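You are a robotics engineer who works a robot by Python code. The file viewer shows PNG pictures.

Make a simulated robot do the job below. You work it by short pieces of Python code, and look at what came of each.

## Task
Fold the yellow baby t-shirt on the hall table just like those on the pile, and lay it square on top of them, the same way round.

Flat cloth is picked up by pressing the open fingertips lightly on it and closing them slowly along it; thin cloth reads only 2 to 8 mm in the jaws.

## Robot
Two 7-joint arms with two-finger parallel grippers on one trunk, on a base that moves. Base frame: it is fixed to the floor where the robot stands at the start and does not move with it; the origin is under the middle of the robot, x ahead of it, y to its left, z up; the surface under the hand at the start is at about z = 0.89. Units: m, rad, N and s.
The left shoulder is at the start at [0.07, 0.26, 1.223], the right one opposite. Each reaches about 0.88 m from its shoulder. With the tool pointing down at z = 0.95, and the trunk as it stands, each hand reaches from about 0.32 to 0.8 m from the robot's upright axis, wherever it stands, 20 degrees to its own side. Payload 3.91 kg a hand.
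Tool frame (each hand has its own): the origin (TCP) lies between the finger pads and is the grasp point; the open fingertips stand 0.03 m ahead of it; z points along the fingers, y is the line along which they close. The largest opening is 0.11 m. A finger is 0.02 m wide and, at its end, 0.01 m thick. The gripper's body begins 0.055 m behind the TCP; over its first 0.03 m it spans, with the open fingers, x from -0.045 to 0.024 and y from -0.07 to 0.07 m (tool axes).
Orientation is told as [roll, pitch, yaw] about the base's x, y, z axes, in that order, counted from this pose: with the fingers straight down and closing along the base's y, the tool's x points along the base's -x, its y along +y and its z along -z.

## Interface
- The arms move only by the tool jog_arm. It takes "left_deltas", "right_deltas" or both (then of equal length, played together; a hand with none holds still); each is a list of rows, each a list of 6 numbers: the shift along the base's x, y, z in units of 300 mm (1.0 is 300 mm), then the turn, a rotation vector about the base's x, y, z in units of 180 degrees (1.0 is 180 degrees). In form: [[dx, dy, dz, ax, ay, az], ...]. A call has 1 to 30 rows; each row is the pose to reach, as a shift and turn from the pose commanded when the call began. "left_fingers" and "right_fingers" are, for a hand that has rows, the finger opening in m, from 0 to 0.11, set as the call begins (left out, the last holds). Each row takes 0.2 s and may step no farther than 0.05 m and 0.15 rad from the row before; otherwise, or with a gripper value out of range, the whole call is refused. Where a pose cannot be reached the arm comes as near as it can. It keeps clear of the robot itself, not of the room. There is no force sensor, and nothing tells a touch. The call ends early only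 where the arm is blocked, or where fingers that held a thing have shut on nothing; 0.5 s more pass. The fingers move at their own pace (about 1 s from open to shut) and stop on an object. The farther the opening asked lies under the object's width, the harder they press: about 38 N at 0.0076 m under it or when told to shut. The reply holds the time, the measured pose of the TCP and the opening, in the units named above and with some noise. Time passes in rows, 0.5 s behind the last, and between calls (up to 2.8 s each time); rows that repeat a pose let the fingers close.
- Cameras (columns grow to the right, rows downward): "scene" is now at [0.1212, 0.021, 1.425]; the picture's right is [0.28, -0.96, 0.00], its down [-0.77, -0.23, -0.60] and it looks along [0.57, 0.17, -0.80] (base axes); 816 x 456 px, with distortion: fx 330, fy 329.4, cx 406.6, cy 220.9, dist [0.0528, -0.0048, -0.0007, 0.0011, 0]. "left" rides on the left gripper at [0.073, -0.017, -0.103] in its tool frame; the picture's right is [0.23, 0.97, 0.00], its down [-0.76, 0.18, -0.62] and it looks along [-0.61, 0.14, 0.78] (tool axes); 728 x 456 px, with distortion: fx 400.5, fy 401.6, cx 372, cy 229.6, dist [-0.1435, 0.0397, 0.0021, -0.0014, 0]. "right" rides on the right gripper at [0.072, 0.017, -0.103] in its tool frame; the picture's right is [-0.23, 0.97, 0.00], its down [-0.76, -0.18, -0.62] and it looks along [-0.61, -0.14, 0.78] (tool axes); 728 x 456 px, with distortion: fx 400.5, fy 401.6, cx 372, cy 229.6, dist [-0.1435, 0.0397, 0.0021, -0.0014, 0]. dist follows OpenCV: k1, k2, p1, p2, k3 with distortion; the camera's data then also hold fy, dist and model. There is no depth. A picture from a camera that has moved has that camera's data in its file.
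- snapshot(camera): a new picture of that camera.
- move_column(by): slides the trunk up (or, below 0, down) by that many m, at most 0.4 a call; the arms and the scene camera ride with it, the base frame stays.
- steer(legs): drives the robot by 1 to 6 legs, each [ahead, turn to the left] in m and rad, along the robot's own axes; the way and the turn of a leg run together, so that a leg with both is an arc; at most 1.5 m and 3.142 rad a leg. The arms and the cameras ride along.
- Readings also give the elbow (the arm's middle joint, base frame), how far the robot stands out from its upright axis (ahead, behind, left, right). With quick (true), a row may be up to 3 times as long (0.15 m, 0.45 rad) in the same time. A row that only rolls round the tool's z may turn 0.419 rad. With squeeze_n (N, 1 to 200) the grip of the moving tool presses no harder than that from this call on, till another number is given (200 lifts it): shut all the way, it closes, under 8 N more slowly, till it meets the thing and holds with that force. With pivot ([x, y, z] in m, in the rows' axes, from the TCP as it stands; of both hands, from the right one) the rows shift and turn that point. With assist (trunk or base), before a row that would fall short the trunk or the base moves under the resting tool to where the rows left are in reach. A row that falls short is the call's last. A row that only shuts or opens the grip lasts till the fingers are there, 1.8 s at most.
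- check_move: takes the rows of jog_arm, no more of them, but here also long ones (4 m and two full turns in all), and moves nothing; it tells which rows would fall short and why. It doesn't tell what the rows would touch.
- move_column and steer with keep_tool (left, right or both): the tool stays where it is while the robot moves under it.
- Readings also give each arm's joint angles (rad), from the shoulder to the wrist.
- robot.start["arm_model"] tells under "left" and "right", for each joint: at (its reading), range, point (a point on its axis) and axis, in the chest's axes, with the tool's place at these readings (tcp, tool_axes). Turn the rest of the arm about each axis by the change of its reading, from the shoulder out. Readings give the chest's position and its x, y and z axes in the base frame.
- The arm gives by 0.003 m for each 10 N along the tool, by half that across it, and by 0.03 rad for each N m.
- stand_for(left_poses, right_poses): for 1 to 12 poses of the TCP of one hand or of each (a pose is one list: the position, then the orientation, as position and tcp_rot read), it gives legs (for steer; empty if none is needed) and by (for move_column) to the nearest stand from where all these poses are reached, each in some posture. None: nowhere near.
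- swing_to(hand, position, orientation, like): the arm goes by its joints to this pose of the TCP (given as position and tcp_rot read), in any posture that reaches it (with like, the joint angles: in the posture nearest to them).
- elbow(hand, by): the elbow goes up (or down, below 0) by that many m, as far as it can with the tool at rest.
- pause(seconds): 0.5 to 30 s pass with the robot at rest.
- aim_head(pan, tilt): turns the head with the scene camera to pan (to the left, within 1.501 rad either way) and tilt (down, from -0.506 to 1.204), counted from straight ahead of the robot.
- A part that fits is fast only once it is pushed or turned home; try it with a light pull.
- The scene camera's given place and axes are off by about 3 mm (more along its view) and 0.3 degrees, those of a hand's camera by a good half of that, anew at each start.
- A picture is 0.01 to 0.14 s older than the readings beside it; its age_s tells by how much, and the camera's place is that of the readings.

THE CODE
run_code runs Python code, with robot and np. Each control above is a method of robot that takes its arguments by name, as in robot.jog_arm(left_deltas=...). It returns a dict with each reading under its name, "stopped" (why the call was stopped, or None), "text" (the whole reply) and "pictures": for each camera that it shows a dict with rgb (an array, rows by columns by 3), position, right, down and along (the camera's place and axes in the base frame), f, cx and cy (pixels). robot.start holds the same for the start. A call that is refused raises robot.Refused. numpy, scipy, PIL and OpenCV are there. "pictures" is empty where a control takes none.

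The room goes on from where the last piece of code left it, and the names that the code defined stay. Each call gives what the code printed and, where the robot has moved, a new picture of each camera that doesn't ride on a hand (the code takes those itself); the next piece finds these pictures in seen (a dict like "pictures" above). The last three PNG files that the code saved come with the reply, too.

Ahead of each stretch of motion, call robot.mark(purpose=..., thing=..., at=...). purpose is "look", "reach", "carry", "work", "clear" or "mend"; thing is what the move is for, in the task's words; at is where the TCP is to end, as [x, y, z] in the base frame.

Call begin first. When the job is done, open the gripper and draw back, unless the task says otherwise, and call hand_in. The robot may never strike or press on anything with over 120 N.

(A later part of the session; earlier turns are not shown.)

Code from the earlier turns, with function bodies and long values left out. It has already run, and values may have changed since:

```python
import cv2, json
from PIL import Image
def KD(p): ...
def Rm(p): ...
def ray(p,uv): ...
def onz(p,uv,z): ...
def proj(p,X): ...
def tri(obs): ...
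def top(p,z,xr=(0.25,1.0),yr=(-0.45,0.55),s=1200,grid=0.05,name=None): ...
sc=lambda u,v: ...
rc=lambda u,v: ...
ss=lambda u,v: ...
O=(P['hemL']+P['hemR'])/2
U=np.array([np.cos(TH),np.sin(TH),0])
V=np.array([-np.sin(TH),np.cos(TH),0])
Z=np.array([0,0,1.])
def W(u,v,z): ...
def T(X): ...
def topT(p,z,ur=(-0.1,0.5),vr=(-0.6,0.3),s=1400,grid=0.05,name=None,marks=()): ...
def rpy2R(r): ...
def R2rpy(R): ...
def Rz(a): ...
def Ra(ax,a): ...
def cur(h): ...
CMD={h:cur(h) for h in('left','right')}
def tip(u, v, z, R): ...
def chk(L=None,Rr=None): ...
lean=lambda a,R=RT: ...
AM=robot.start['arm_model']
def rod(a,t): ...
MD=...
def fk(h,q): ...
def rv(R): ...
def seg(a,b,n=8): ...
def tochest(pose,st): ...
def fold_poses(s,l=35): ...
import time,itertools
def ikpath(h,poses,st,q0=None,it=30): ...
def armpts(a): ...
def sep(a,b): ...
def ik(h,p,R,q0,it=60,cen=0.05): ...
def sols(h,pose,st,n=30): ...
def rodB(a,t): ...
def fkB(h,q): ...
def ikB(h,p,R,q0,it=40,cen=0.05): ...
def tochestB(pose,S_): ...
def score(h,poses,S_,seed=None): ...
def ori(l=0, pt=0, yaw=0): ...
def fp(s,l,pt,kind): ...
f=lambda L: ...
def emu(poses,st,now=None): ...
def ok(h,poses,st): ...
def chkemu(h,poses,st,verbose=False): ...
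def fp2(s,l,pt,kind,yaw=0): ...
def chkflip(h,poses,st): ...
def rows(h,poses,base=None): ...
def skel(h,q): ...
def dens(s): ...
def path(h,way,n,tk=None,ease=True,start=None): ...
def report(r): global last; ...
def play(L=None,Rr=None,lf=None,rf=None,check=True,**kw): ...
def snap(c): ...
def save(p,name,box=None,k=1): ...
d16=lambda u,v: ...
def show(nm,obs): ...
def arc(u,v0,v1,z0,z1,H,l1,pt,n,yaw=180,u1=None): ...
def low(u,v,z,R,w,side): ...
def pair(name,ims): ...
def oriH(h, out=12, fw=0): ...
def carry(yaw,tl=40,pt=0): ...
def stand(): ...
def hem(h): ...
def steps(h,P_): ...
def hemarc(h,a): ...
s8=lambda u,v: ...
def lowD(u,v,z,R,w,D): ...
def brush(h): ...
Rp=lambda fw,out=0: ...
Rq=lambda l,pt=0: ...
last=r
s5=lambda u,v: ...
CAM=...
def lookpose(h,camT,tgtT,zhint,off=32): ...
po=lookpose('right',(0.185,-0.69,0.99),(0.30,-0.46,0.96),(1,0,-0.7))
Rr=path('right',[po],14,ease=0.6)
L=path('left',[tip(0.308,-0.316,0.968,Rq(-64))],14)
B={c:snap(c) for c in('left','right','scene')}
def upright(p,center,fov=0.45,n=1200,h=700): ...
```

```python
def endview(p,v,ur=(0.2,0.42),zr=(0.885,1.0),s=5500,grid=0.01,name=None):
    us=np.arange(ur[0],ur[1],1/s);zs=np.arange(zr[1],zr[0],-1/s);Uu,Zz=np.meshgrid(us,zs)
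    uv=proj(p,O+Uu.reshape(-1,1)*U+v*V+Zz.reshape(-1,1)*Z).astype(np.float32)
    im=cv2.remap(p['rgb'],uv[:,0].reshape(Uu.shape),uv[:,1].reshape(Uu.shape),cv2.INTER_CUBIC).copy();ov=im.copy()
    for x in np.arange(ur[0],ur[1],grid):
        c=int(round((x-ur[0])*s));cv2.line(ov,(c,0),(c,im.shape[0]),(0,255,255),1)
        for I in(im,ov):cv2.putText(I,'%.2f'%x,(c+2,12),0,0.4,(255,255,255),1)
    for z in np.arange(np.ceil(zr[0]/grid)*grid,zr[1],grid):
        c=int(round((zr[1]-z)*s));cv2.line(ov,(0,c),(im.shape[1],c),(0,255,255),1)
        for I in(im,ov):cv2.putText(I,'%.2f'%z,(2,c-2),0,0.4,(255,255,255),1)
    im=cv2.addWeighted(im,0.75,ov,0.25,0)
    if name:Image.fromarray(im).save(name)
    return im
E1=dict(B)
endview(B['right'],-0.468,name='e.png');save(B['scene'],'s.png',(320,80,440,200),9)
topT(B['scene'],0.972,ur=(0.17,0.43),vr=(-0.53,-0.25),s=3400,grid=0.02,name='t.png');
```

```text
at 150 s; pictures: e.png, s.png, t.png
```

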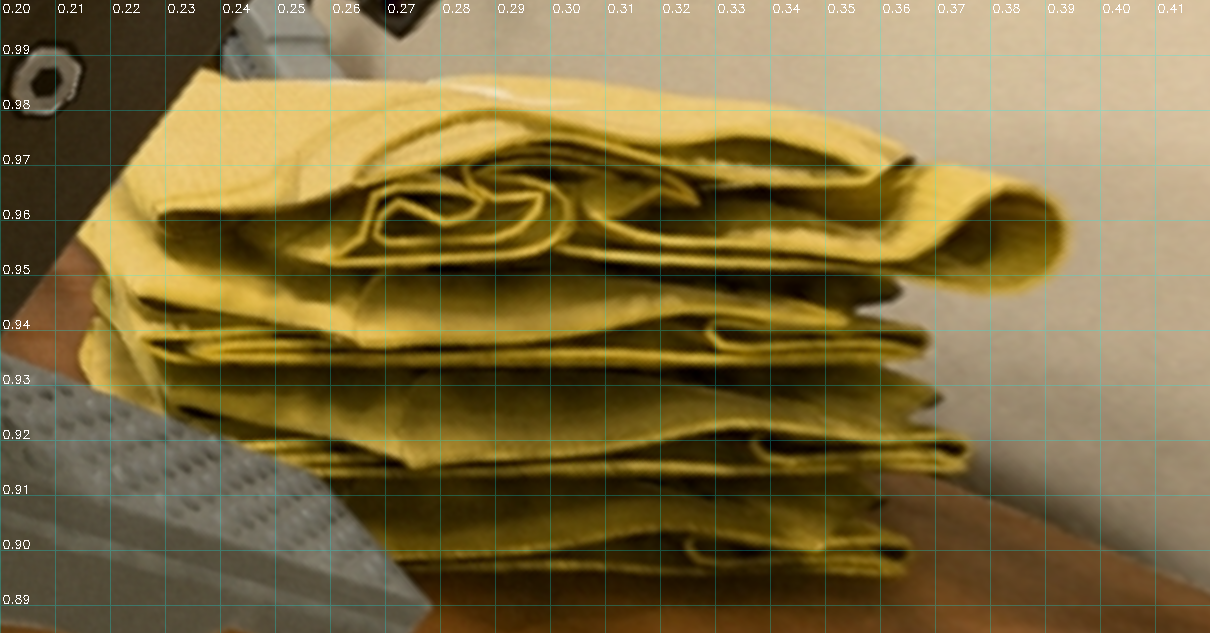

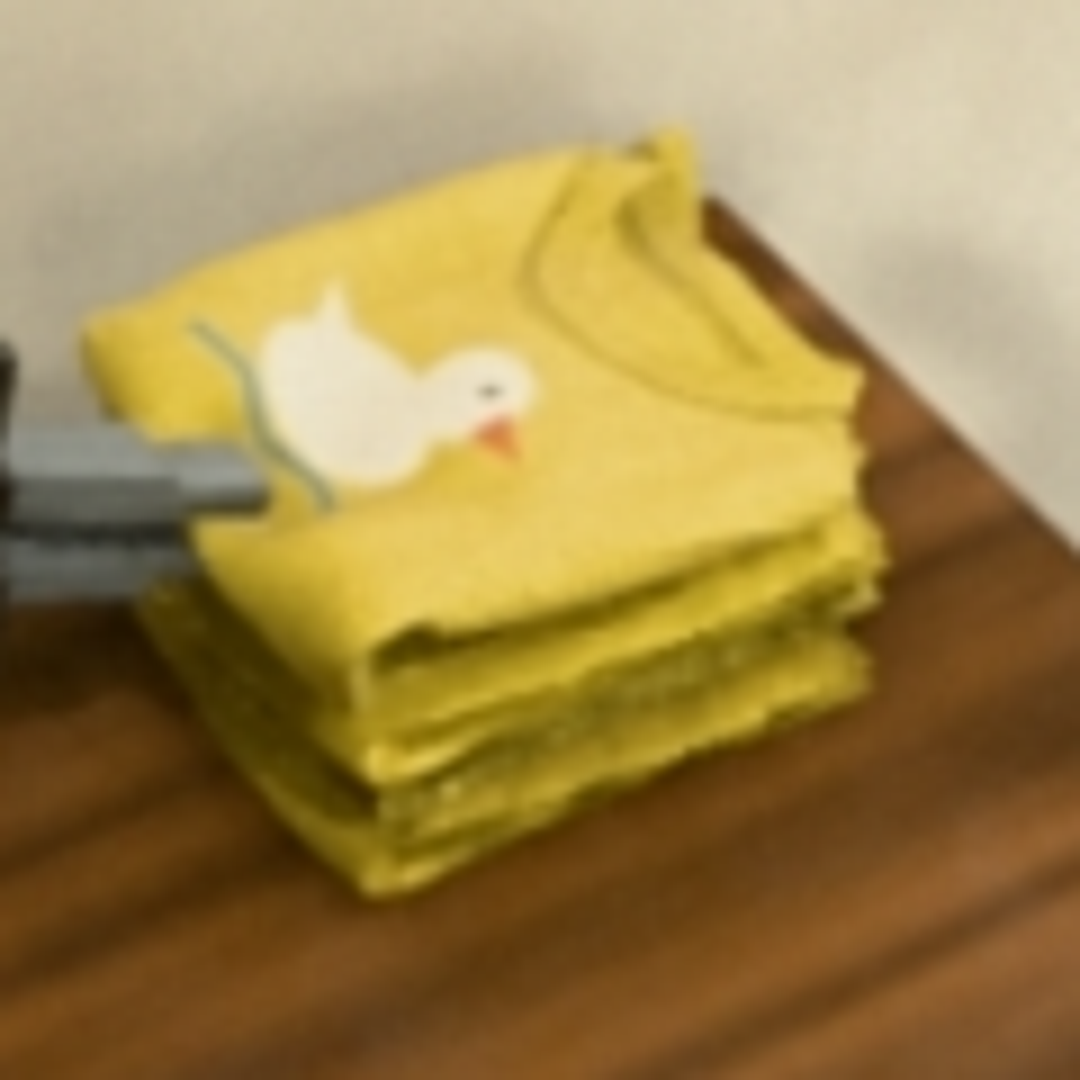

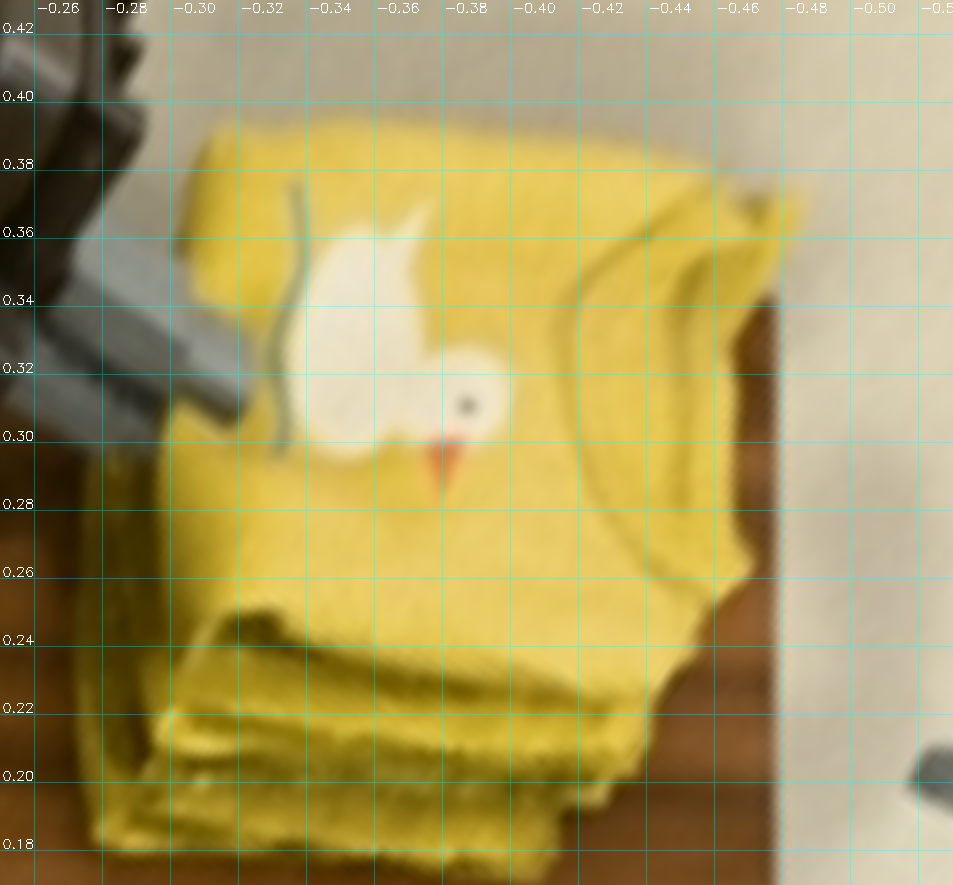

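```python
ims=[snap('right') for i in range(6)]
pa=dict(ims[0]);pa['rgb']=np.mean([p['rgb'] for p in ims],0).astype(np.uint8)
im=endview(pa,-0.468,ur=(0.22,0.40),zr=(0.93,0.99),s=8500,grid=0.02)
g=cv2.GaussianBlur(im,(0,0),7);im=np.clip(im*1.7-g*0.7,0,255);im=(255*(im/255)**0.7).astype(np.uint8)
Image.fromarray(im).save('e.png')
```

```text
at 153 s; pictures: e.png
```

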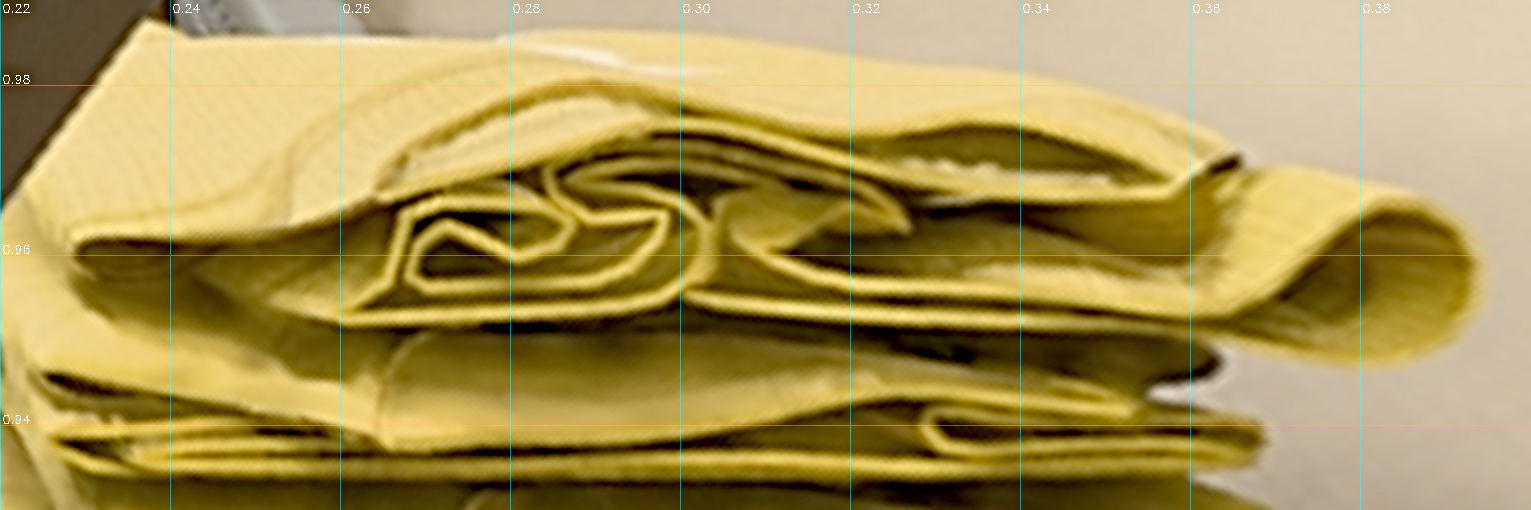

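```python
for h in MD: MD[h]['rng']=MD[h]['rng0'].copy()
def score2(h,poses,S_,q7):
    sd=np.array([1.7,0.2,-2.0,1.6,-0.9,0.1,q7]);q=np.tile(sd,(len(S_),1));ms=[];qs=[]
    for i,po in enumerate(poses):
        p,R=tochestB(po,S_);q,e,mg,ps=ikB(h,p,R,q,it=35 if i==0 else 20)
        mg=np.minimum(mg,3.0-np.abs(q[:,6]));ms.append(np.where(e<0.002,mg,-e));qs.append(q)
    return np.array(ms).T,np.stack(qs,1)
def pl(u,pt,yaw,lm):
    return [tip(u,-0.275,1.115,ori(lm*0.5,pt,yaw)),tip(u,-0.38,1.03,ori(lm*0.8,pt,yaw)),tip(u,-0.44,0.972,ori(lm,pt,yaw)),tip(u,-0.475,1.0,ori(lm,pt,yaw))]
STS=np.array(list(itertools.product([-0.36,-0.30,-0.24],[-0.5,-0.42,-0.34,-0.26,-0.18,-0.1],np.radians([-48,-40,-32,-24,-16,-8,0]),[-0.05,0.08,0.18])))
t0=time.time();RS={}
for lm in(25,40):
    for nm,h,u,pt,yaw,q7 in[('F180_15','left',0.352,15,180,0),('F0_0','left',0.352,0,0,-2.6),('N180_30','right',0.258,32,180,0),('N180_45','right',0.258,47,180,0),('N0_30','right',0.258,32,0,2.6),('N0_42','right',0.258,42,0,2.6)]:
        RS[nm,lm]=score2(h,pl(u,pt,yaw,lm),STS,q7)
    for a_,b_ in[('F180_15','N180_45'),('F180_15','N0_42'),('F0_0','N0_30')]:
        m=np.minimum(RS[a_,lm][0].min(1),RS[b_,lm][0].min(1));print(lm,a_,b_,(m>0.03).sum())
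        for i in np.argsort(-m)[:4]:
            d=min(np.linalg.norm(dens(skel('left',RS[a_,lm][1][i,k])[:4])[:,None]-dens(skel('right',RS[b_,lm][1][i,k])[:4])[None],axis=2).min() for k in range(4))
            print('   ',STS[i].round(2),RS[a_,lm][0][i].round(2),RS[b_,lm][0][i].round(2),'sep %.2f'%d)
print(time.time()-t0)
```

```text
25 F180_15 N180_45 3
    [-0.24 -0.26 -0.42  0.18] [0.28 0.17 0.1  0.07] [0.1  0.54 0.56 0.65] sep 0.18
    [-0.24 -0.34 -0.42  0.18] [0.25 0.21 0.12 0.08] [0.07 0.46 0.64 0.67] sep 0.20
    [-0.3  -0.5   0.    0.18] [0.31 0.22 0.12 0.1 ] [0.04 0.42 0.59 0.7 ] sep 0.17
    [-0.24 -0.42 -0.28  0.18] [0.26 0.23 0.14 0.11] [0.02 0.39 0.58 0.63] sep 0.21
25 F180_15 N0_42 0
    [-0.3  -0.5   0.    0.18] [0.31 0.22 0.12 0.1 ] [0.03 0.39 0.61 0.68] sep 0.16
    [-0.3  -0.42 -0.14  0.18] [0.29 0.2  0.13 0.1 ] [0.02 0.45 0.66 0.72] sep 0.14
    [-0.24 -0.18 -0.84  0.18] [0.19 0.19 0.09 0.02] [0.04 0.33 0.42 0.47] sep 0.16
    [-0.24 -0.18 -0.84  0.08] [0.16 0.17 0.09 0.03] [-0.    0.32  0.45  0.5 ] sep 0.16
25 F0_0 N0_30 0
    [-0.24 -0.18 -0.84  0.08] [ 0.15  0.1  -0.02 -0.03] [-0.03  0.25  0.37  0.41] sep 0.16
    [-0.24 -0.34 -0.42  0.08] [-0.01 -0.   -0.02 -0.03] [-0.03  0.06  0.38  0.34] sep 0.14
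    [-0.24 -0.18 -0.84  0.18] [ 0.19  0.1  -0.02 -0.04] [-0.03  0.25  0.33  0.38] sep 0.17
    [-0.24 -0.26 -0.7  -0.05] [-0.02 -0.01 -0.02 -0.04] [-0.02  0.2   0.38  0.41] sep 0.14
40 F180_15 N180_45 0
    [-0.3  -0.5   0.    0.18] [ 0.25  0.06  0.08 -0.  ] [0.06 0.46 0.47 0.59] sep 0.14
    [-0.3  -0.42 -0.14  0.18] [ 0.23  0.02  0.02 -0.02] [0.08 0.48 0.51 0.63] sep 0.15
    [-0.24 -0.42 -0.42  0.18] [ 0.17  0.13  0.02 -0.01] [-0.02  0.35  0.53  0.61] sep 0.20
    [-0.24 -0.34 -0.56  0.18] [ 0.17  0.12 -0.01 -0.02] [0.02 0.39 0.55 0.62] sep 0.19
40 F180_15 N0_42 0
    [-0.3  -0.5   0.    0.18] [ 0.25  0.06  0.08 -0.  ] [0.06 0.51 0.7  0.7 ] sep 0.13
    [-0.3  -0.42 -0.14  0.18] [ 0.23  0.02  0.02 -0.02] [0.1  0.56 0.75 0.72] sep 0.14
    [-0.24 -0.5  -0.14  0.18] [ 0.23  0.13 -0.   -0.02] [-0.02  0.39  0.6   0.64] sep 0.18
    [-0.24 -0.42 -0.42  0.18] [ 0.17  0.13  0.02 -0.01] [-0.03  0.31  0.51  0.59] sep 0.18
40 F0_0 N0_30 0
    [-0.24 -0.34 -0.56  0.08] [-0.01 -0.01 -0.05 -0.06] [-0.03  0.32  0.53  0.58] sep 0.14
    [-0.24 -0.42 -0.42  0.08] [-0.03 -0.02 -0.04 -0.05] [-0.06  0.21  0.5   0.48] sep 0.14
    [-0.24 -0.34 -0.56  0.18] [ 0.02 -0.01 -0.05 -0.06] [-0.05  0.34  0.51  0.59] sep 0.16
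    [-0.24 -0.26 -0.84 -0.05] [-0.02 -0.02 -0.05 -0.06] [-0.04  0.19  0.34  0.39] sep 0.13
2.865870714187622
at 153 s; pictures: none, as the robot has not moved
```

```python
import inspect
ps=snap('scene'); pr=snap('right'); pl=snap('left')
from PIL import Image
Image.fromarray(ps['rgb']).resize((1632,912),Image.LANCZOS).save('s.png')
Image.fromarray(pr['rgb']).resize((1456,912),Image.LANCZOS).save('r.png')
Image.fromarray(pl['rgb']).resize((1456,912),Image.LANCZOS).save('l.png')
```

```text
at 156 s; pictures: s.png, r.png, l.png
```

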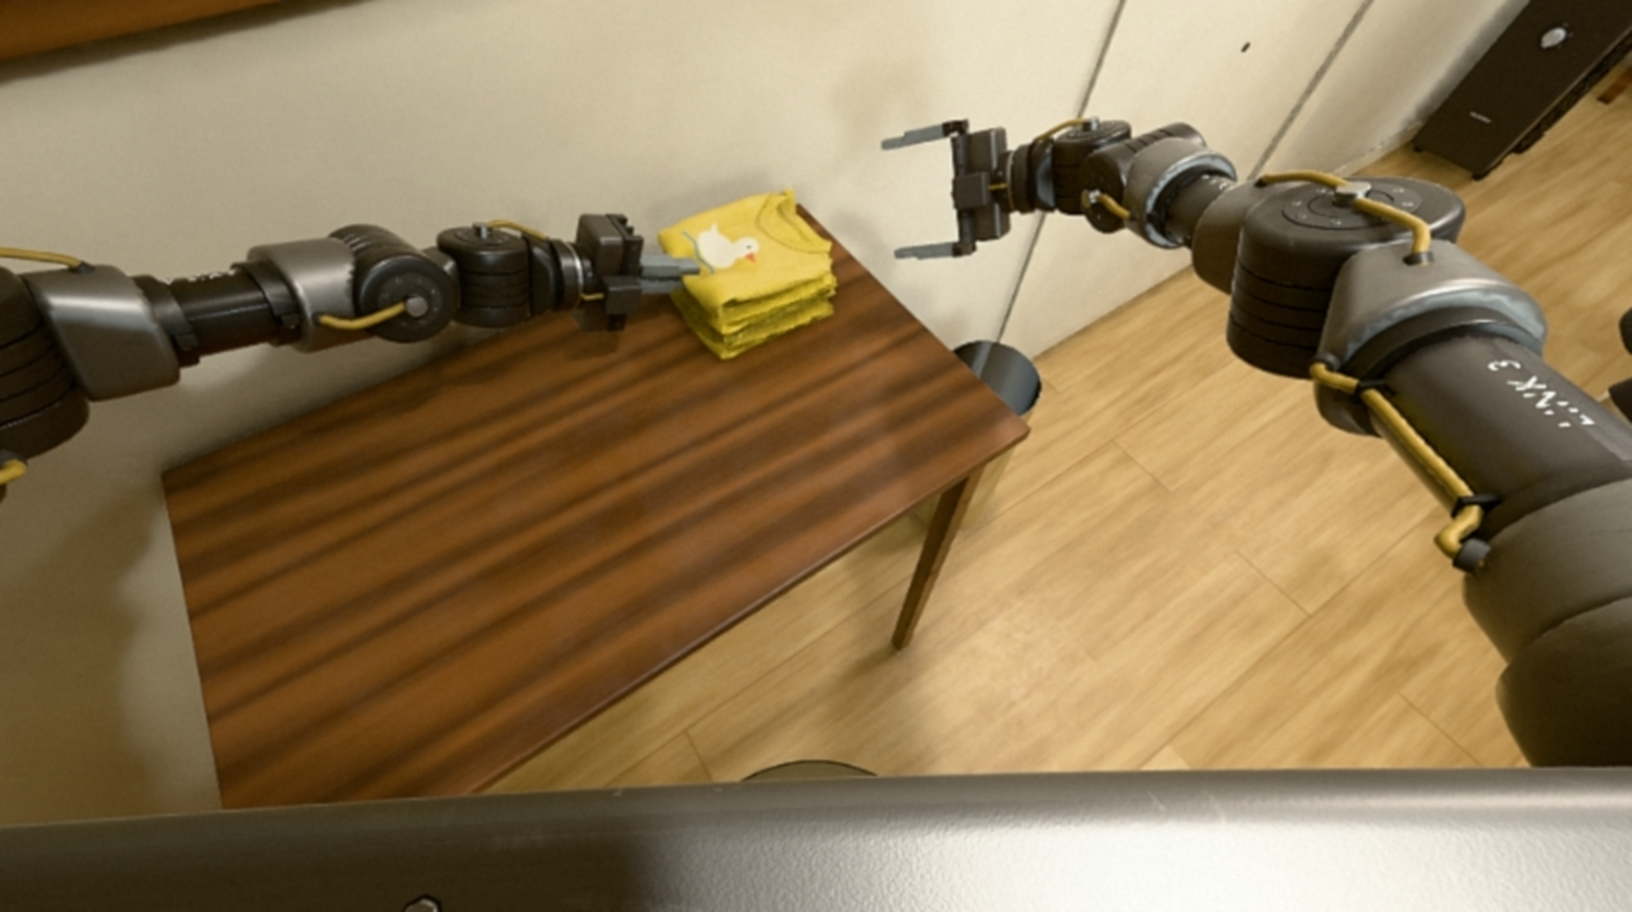

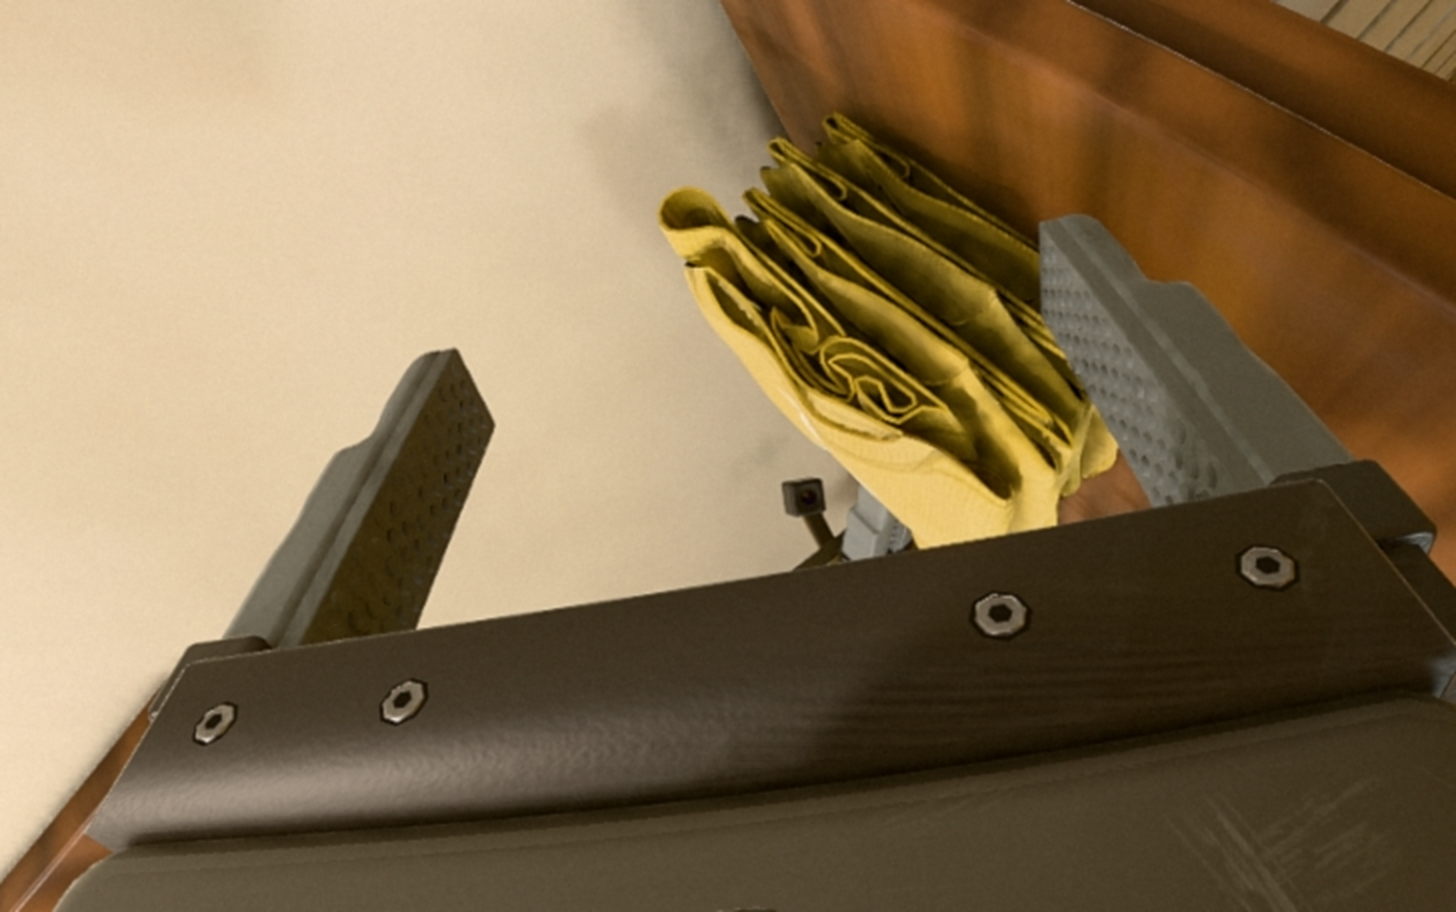

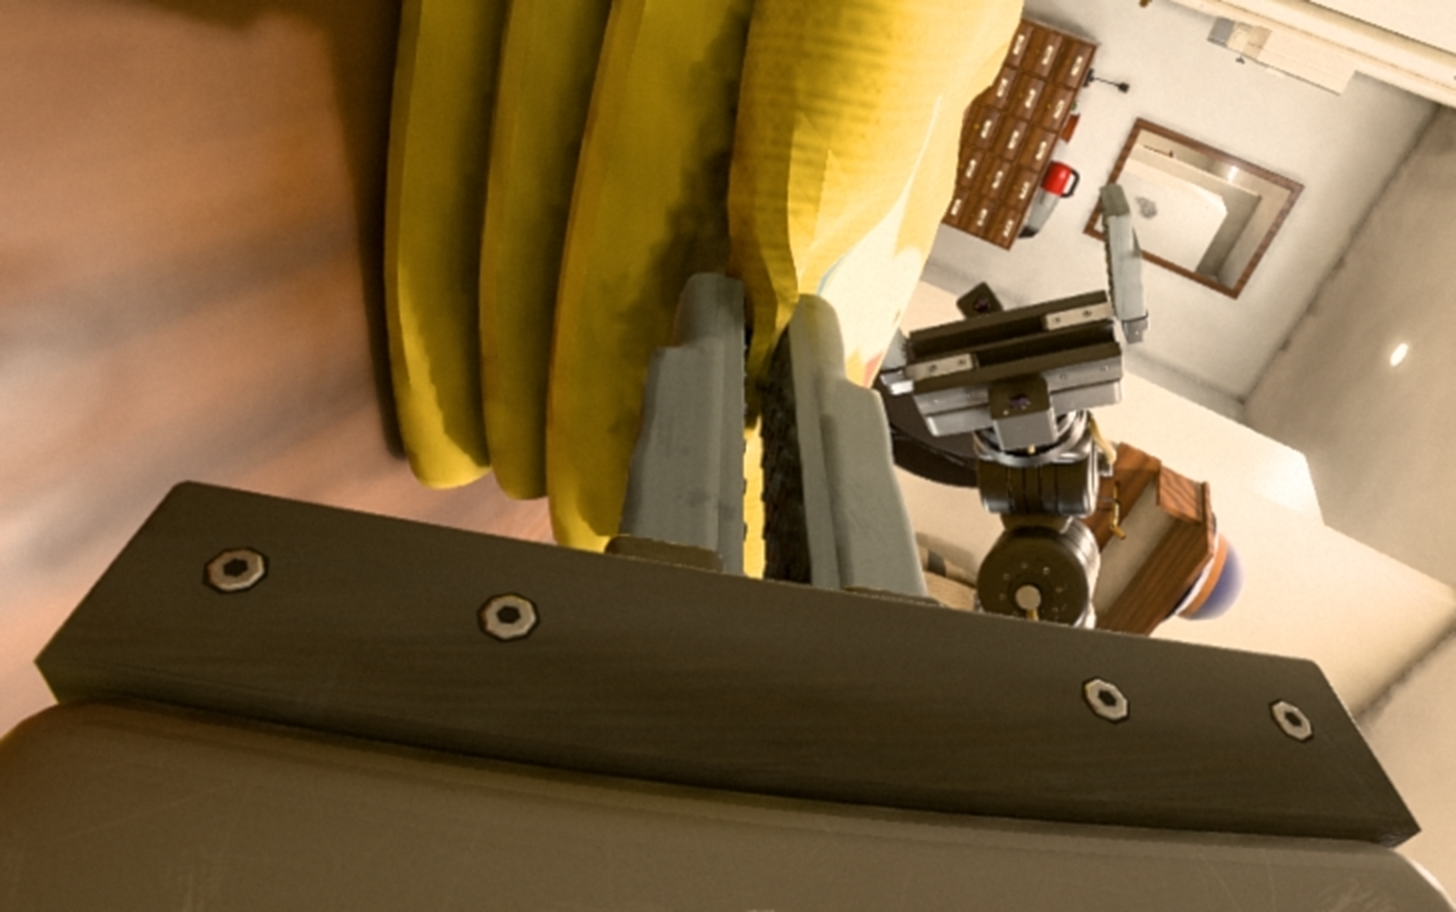

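```python
endview(pr,-0.472,name='e.png')
topT(ps,0.975,ur=(0.18,0.44),vr=(-0.54,-0.24),s=3600,grid=0.02,name='t.png')
save(ps,'s2.png',(310,80,440,190),9)
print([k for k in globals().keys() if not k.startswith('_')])
import os;print(sorted(os.listdir('.')))
```

```text
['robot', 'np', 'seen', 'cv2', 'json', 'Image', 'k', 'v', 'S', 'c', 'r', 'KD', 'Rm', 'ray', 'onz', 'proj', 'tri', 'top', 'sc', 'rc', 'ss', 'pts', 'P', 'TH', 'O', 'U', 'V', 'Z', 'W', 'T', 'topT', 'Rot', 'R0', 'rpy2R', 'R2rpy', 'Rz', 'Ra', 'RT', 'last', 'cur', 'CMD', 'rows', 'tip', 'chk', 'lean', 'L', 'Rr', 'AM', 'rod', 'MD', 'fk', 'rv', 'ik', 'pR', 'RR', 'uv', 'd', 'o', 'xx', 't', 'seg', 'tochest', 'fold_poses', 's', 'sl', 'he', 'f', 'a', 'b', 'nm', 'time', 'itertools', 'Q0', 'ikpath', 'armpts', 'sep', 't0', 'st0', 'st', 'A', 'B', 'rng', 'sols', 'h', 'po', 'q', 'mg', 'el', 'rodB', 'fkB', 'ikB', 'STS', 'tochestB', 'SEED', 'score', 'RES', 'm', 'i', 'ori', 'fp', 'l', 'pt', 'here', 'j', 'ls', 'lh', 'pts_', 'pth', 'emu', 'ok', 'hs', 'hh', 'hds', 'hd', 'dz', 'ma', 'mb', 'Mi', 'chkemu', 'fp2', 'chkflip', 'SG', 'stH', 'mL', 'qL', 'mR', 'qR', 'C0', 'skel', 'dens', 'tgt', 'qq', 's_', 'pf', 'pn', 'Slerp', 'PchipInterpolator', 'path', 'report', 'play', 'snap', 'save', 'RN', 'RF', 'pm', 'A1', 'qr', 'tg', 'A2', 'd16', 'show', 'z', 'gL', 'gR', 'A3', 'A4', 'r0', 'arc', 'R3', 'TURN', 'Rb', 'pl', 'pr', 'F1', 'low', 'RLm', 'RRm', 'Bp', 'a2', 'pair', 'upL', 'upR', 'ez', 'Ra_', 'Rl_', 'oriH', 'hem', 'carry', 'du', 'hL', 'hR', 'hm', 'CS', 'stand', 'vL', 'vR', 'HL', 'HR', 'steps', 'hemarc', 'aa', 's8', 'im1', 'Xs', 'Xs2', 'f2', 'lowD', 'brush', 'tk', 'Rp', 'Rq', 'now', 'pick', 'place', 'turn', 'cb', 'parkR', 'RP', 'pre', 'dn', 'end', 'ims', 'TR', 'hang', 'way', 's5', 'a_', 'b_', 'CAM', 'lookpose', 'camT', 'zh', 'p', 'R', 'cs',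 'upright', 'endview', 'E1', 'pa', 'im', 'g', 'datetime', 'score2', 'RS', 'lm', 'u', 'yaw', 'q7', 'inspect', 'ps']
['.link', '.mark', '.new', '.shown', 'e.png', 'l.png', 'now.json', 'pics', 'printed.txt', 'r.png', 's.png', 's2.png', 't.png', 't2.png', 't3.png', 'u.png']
at 156 s; pictures: e.png, t.png, s2.png
```

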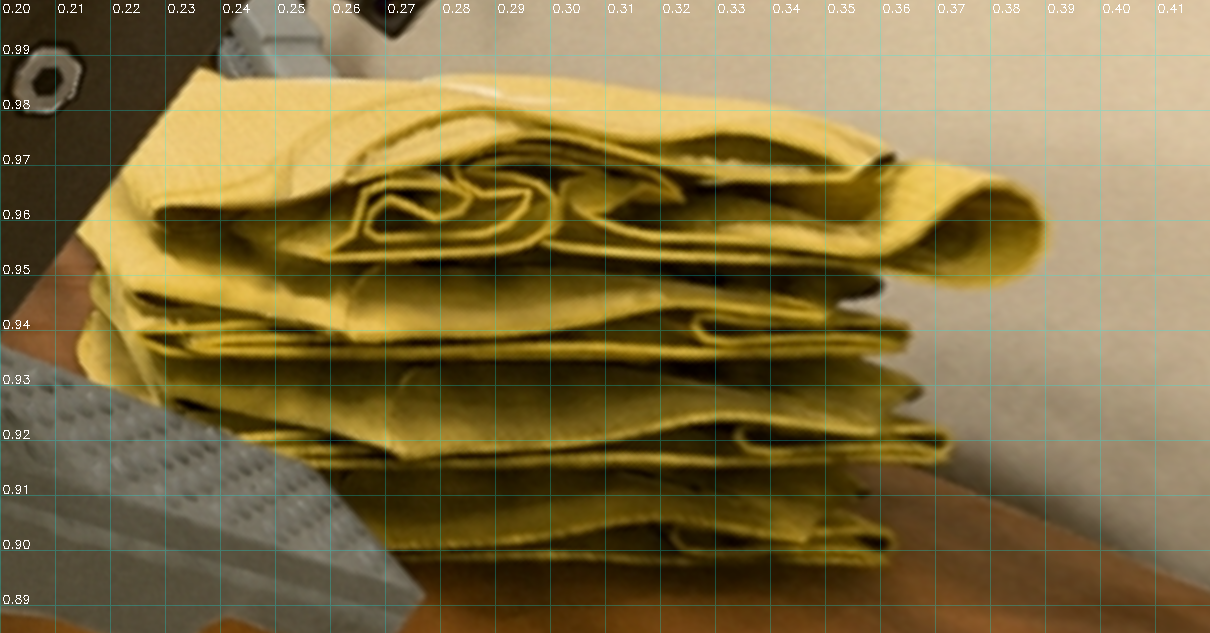

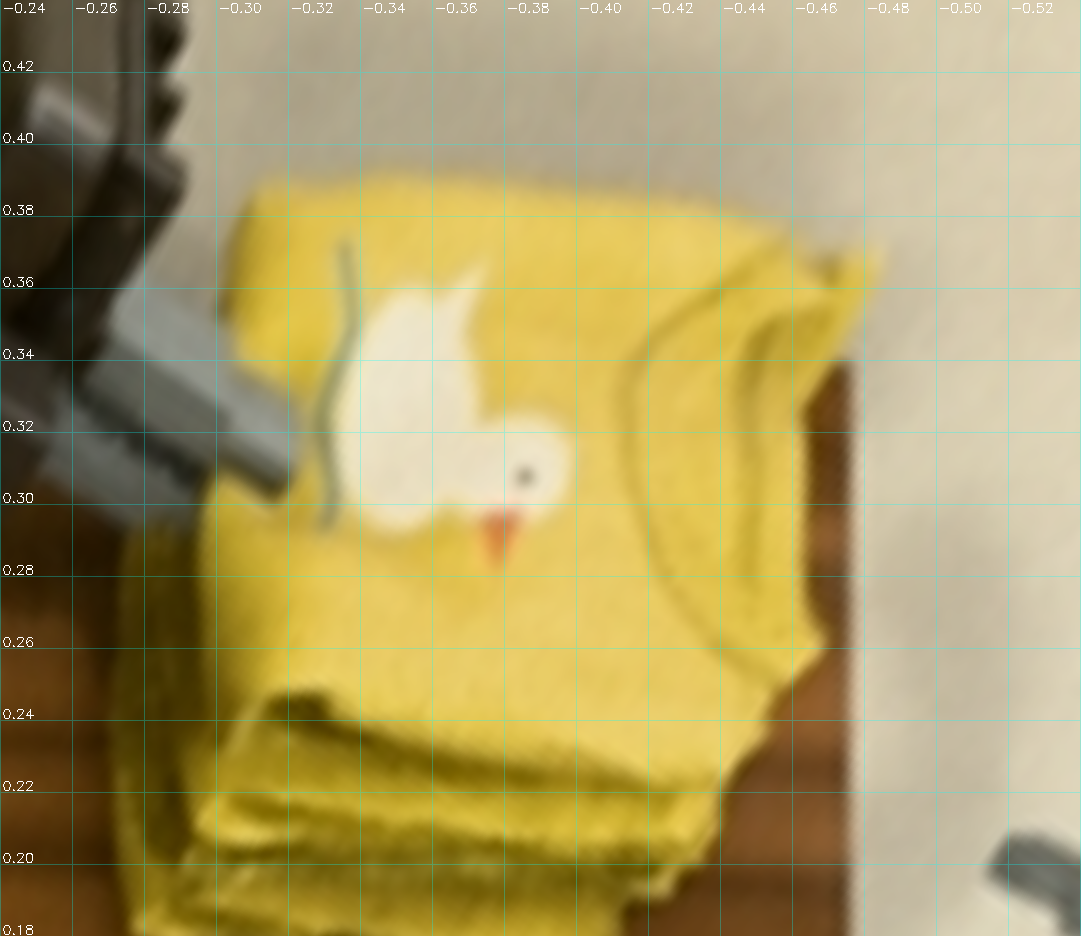

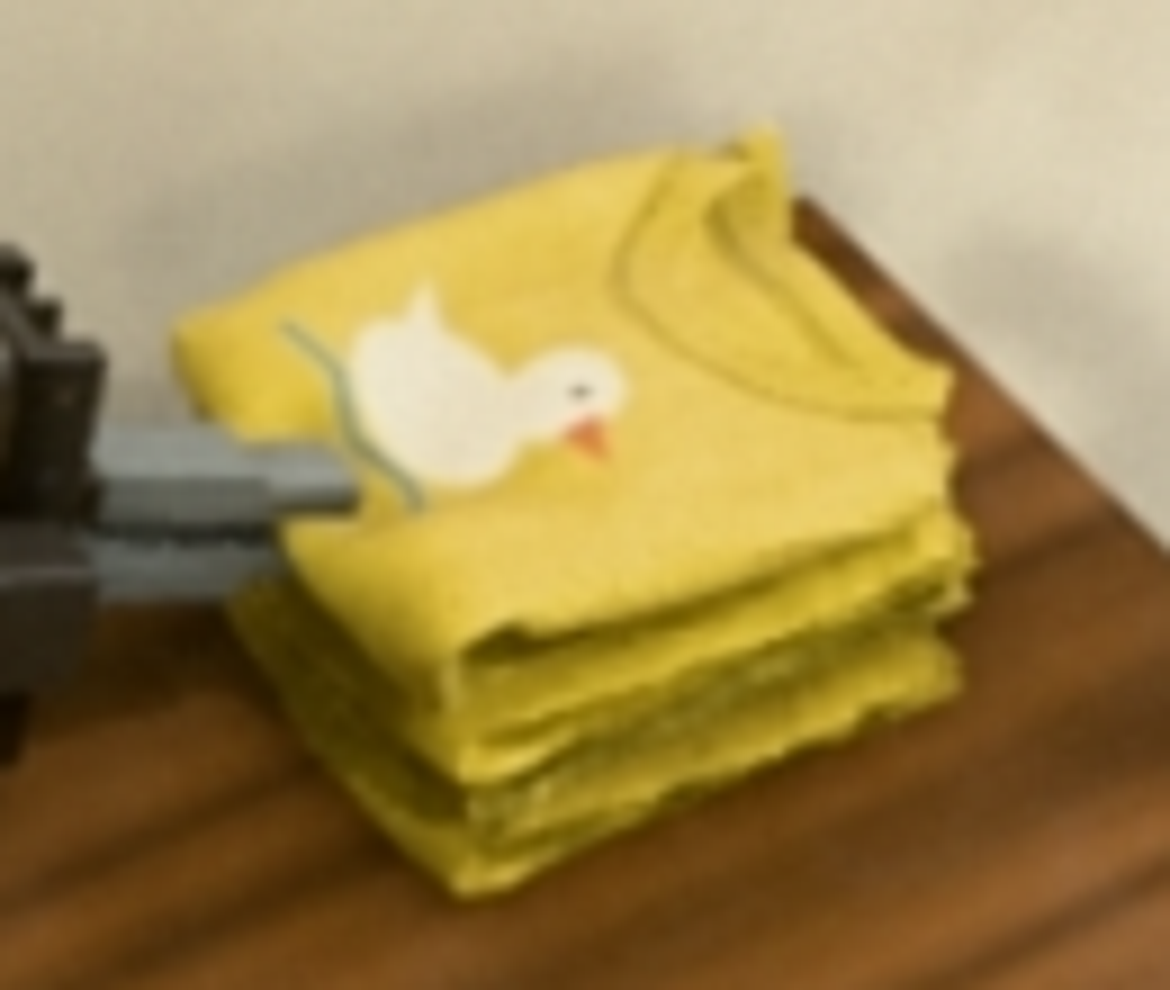

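```python
print(json.dumps(AM,default=lambda x:np.round(x,3).tolist())[:3500])
print({k:(np.round(v,3) if isinstance(v,(list,np.ndarray)) else v) for k,v in last.items() if k not in('pictures','text')})
print(last['text'])
```

```text
{"left": {"at": [-0.38676, 2.45289, 0.62518, 1.85546, -1.33971, 0.77091, 2.40314], "range": [[-1.15192, 2.96706], [-0.40143, 2.56563], [-2.56563, 2.56563], [0.03491, 2.51327], [-1.46608, 1.46608], [-2.00713, 2.00713], [-3.00197, 3.00197]], "point": [[0.0698, 0.1876, 0.0001], [0.0698, 0.26, 0.0001], [0.1029, 0.3321, 0.0813], [0.2076, 0.4864, 0.272], [0.4036, 0.3593, 0.2556], [0.4435, 0.3957, 0.2], [0.4436, 0.3957, 0.145]], "axis": [[0.0, -1.0, -0.0001], [0.9262, 0.0001, -0.377], [-0.2911, -0.6354, -0.7152], [0.3477, 0.6262, -0.6978], [-0.5297, -0.4829, -0.6973], [-0.6734, 0.7393, -0.0005], [-0.0009, -0.0002, 1.0]], "slides": [false, false, false, false, false, false, false], "tcp": [0.4437, 0.3957, 0.01], "tool_axes": [[-1.0, -0.0003, -0.0009], [-0.0003, 1.0, 0.0002], [0.0009, 0.0002, -1.0]]}, "right": {"at": [2.72969, 0.09128, -2.15339, 2.00503, -0.62989, 0.87005, -2.71311], "range": [[-1.15192, 2.96706], [-0.40143, 2.56563], [-2.56563, 2.56563], [0.03491, 2.51327], [-1.46608, 1.46608], [-2.00713, 2.00713], [-3.00197, 3.00197]], "point": [[0.0698, -0.188, 0.0001], [0.0698, -0.2603, 0.0], [0.115, -0.2707, 0.1037], [0.2372, -0.2691, 0.3407], [0.329, -0.0768, 0.2437], [0.3829, -0.0522, 0.1937], [0.3829, -0.0521, 0.1387]], "axis": [[0.0, -1.0, -0.0001], [0.9165, 0.0001, -0.4001], [0.3985, -0.0914, 0.9126], [-0.7452, 0.5478, 0.3802], [0.5864, 0.2671, 0.7647], [-0.4152, 0.9097, 0.0008], [0.0001, 0.0009, -1.0]], "slides": [false, false, false, false, false, false, false], "tcp": [0.3829, -0.052, 0.0037], "tool_axes": [[-1.0, 0.0002, -0.0001], [0.0002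, 1.0, 0.0009], [0.0001, 0.0009, -1.0]]}}
{'stopped': None, 'clock': 149.8, 'left_position': array([ 0.715, -0.075,  0.981]), 'left_tcp_rot': array([ 1.115e+00, -2.000e-03, -2.908e+00]), 'left_width': 0.0061, 'left_joint angles': array([ 1.267,  0.654, -1.772,  1.426, -0.079,  0.134, -0.271]), 'left_elbow': array([0.541, 0.337, 1.199]), 'right_position': array([ 0.72 , -0.372,  0.993]), 'right_tcp_rot': array([-1.108, -0.445,  2.211]), 'right_width': 0.1098, 'right_joint angles': array([ 1.288,  0.278, -1.82 ,  0.494, -0.08 ,  0.883,  0.204]), 'right_elbow': array([ 0.326, -0.437,  1.189]), "left joints allow a turn about the tool's z of": array([ 3.142, -4.363]), "right joints allow a turn about the tool's z of": array([ 3.142, -3.665]), 'trunk travel left (down, up)': array([-0.811,  0.129]), 'robot x, y, heading': array([ 0.032,  0.021, -0.34 ]), 'stands out': array([0.83, 0.28, 0.54, 0.4 ]), 'chest position': array([0.035, 0.019, 1.3  ]), 'chest axes': array([[ 0.944, -0.33 ,  0.   ],
       [ 0.33 ,  0.944,  0.   ],
       [-0.   , -0.   ,  1.   ]]), 'head pan, tilt': array([-0.031,  1.002])}
clock: 149.8
left_position: [0.7146, -0.0753, 0.9814]
left_tcp_rot: [1.115, -0.002, -2.908]
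left_width: 0.0061
left_joint angles: [1.267, 0.654, -1.772, 1.426, -0.079, 0.134, -0.271]
left_elbow: [0.541, 0.337, 1.199]
right_position: [0.7201, -0.3717, 0.9929]
right_tcp_rot: [-1.108, -0.445, 2.211]
right_width: 0.1098
right_joint angles: [1.288, 0.278, -1.82, 0.494, -0.08, 0.883, 0.204]
right_elbow: [0.326, -0.437, 1.189]
left joints allow a turn about the tool's z of: [3.142, -4.363]
right joints allow a turn about the tool's z of: [3.142, -3.665]
trunk travel left (down, up): [-0.811, 0.129]
robot x, y, heading: [0.0319, 0.0209, -0.34]
stands out: [0.83, 0.28, 0.54, 0.4]
chest position: [0.035, 0.0189, 1.3003]
chest axes: [[0.944, -0.3298, 0.0001], [0.3298, 0.944, 0.0004], [-0.0003, -0.0003, 1.0]]
head pan, tilt: [-0.031, 1.002]
at 156 s; pictures: none, as the robot has not moved
```

```python
import glob
fs=sorted(glob.glob('pics/*.png'))
def sheet(fl,name,cols=6,w=300):
    ims=[]
    for f in fl:
        im=np.array(Image.open(f).convert('RGB').resize((w,int(w*0.58)),Image.LANCZOS)).copy()
        cv2.putText(im,os.path.basename(f)[:-4],(3,14),0,0.5,(0,255,255),1);ims.append(im)
    while len(ims)%cols: ims.append(np.zeros_like(ims[0]))
    Image.fromarray(np.vstack([np.hstack(ims[i:i+cols]) for i in range(0,len(ims),cols)])).save(name)
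print(len(fs))
sheet(fs[-42:],'e.png');sheet(fs[-84:-42],'t.png')
```

```text
171
at 156 s; pictures: e.png, t.png
```

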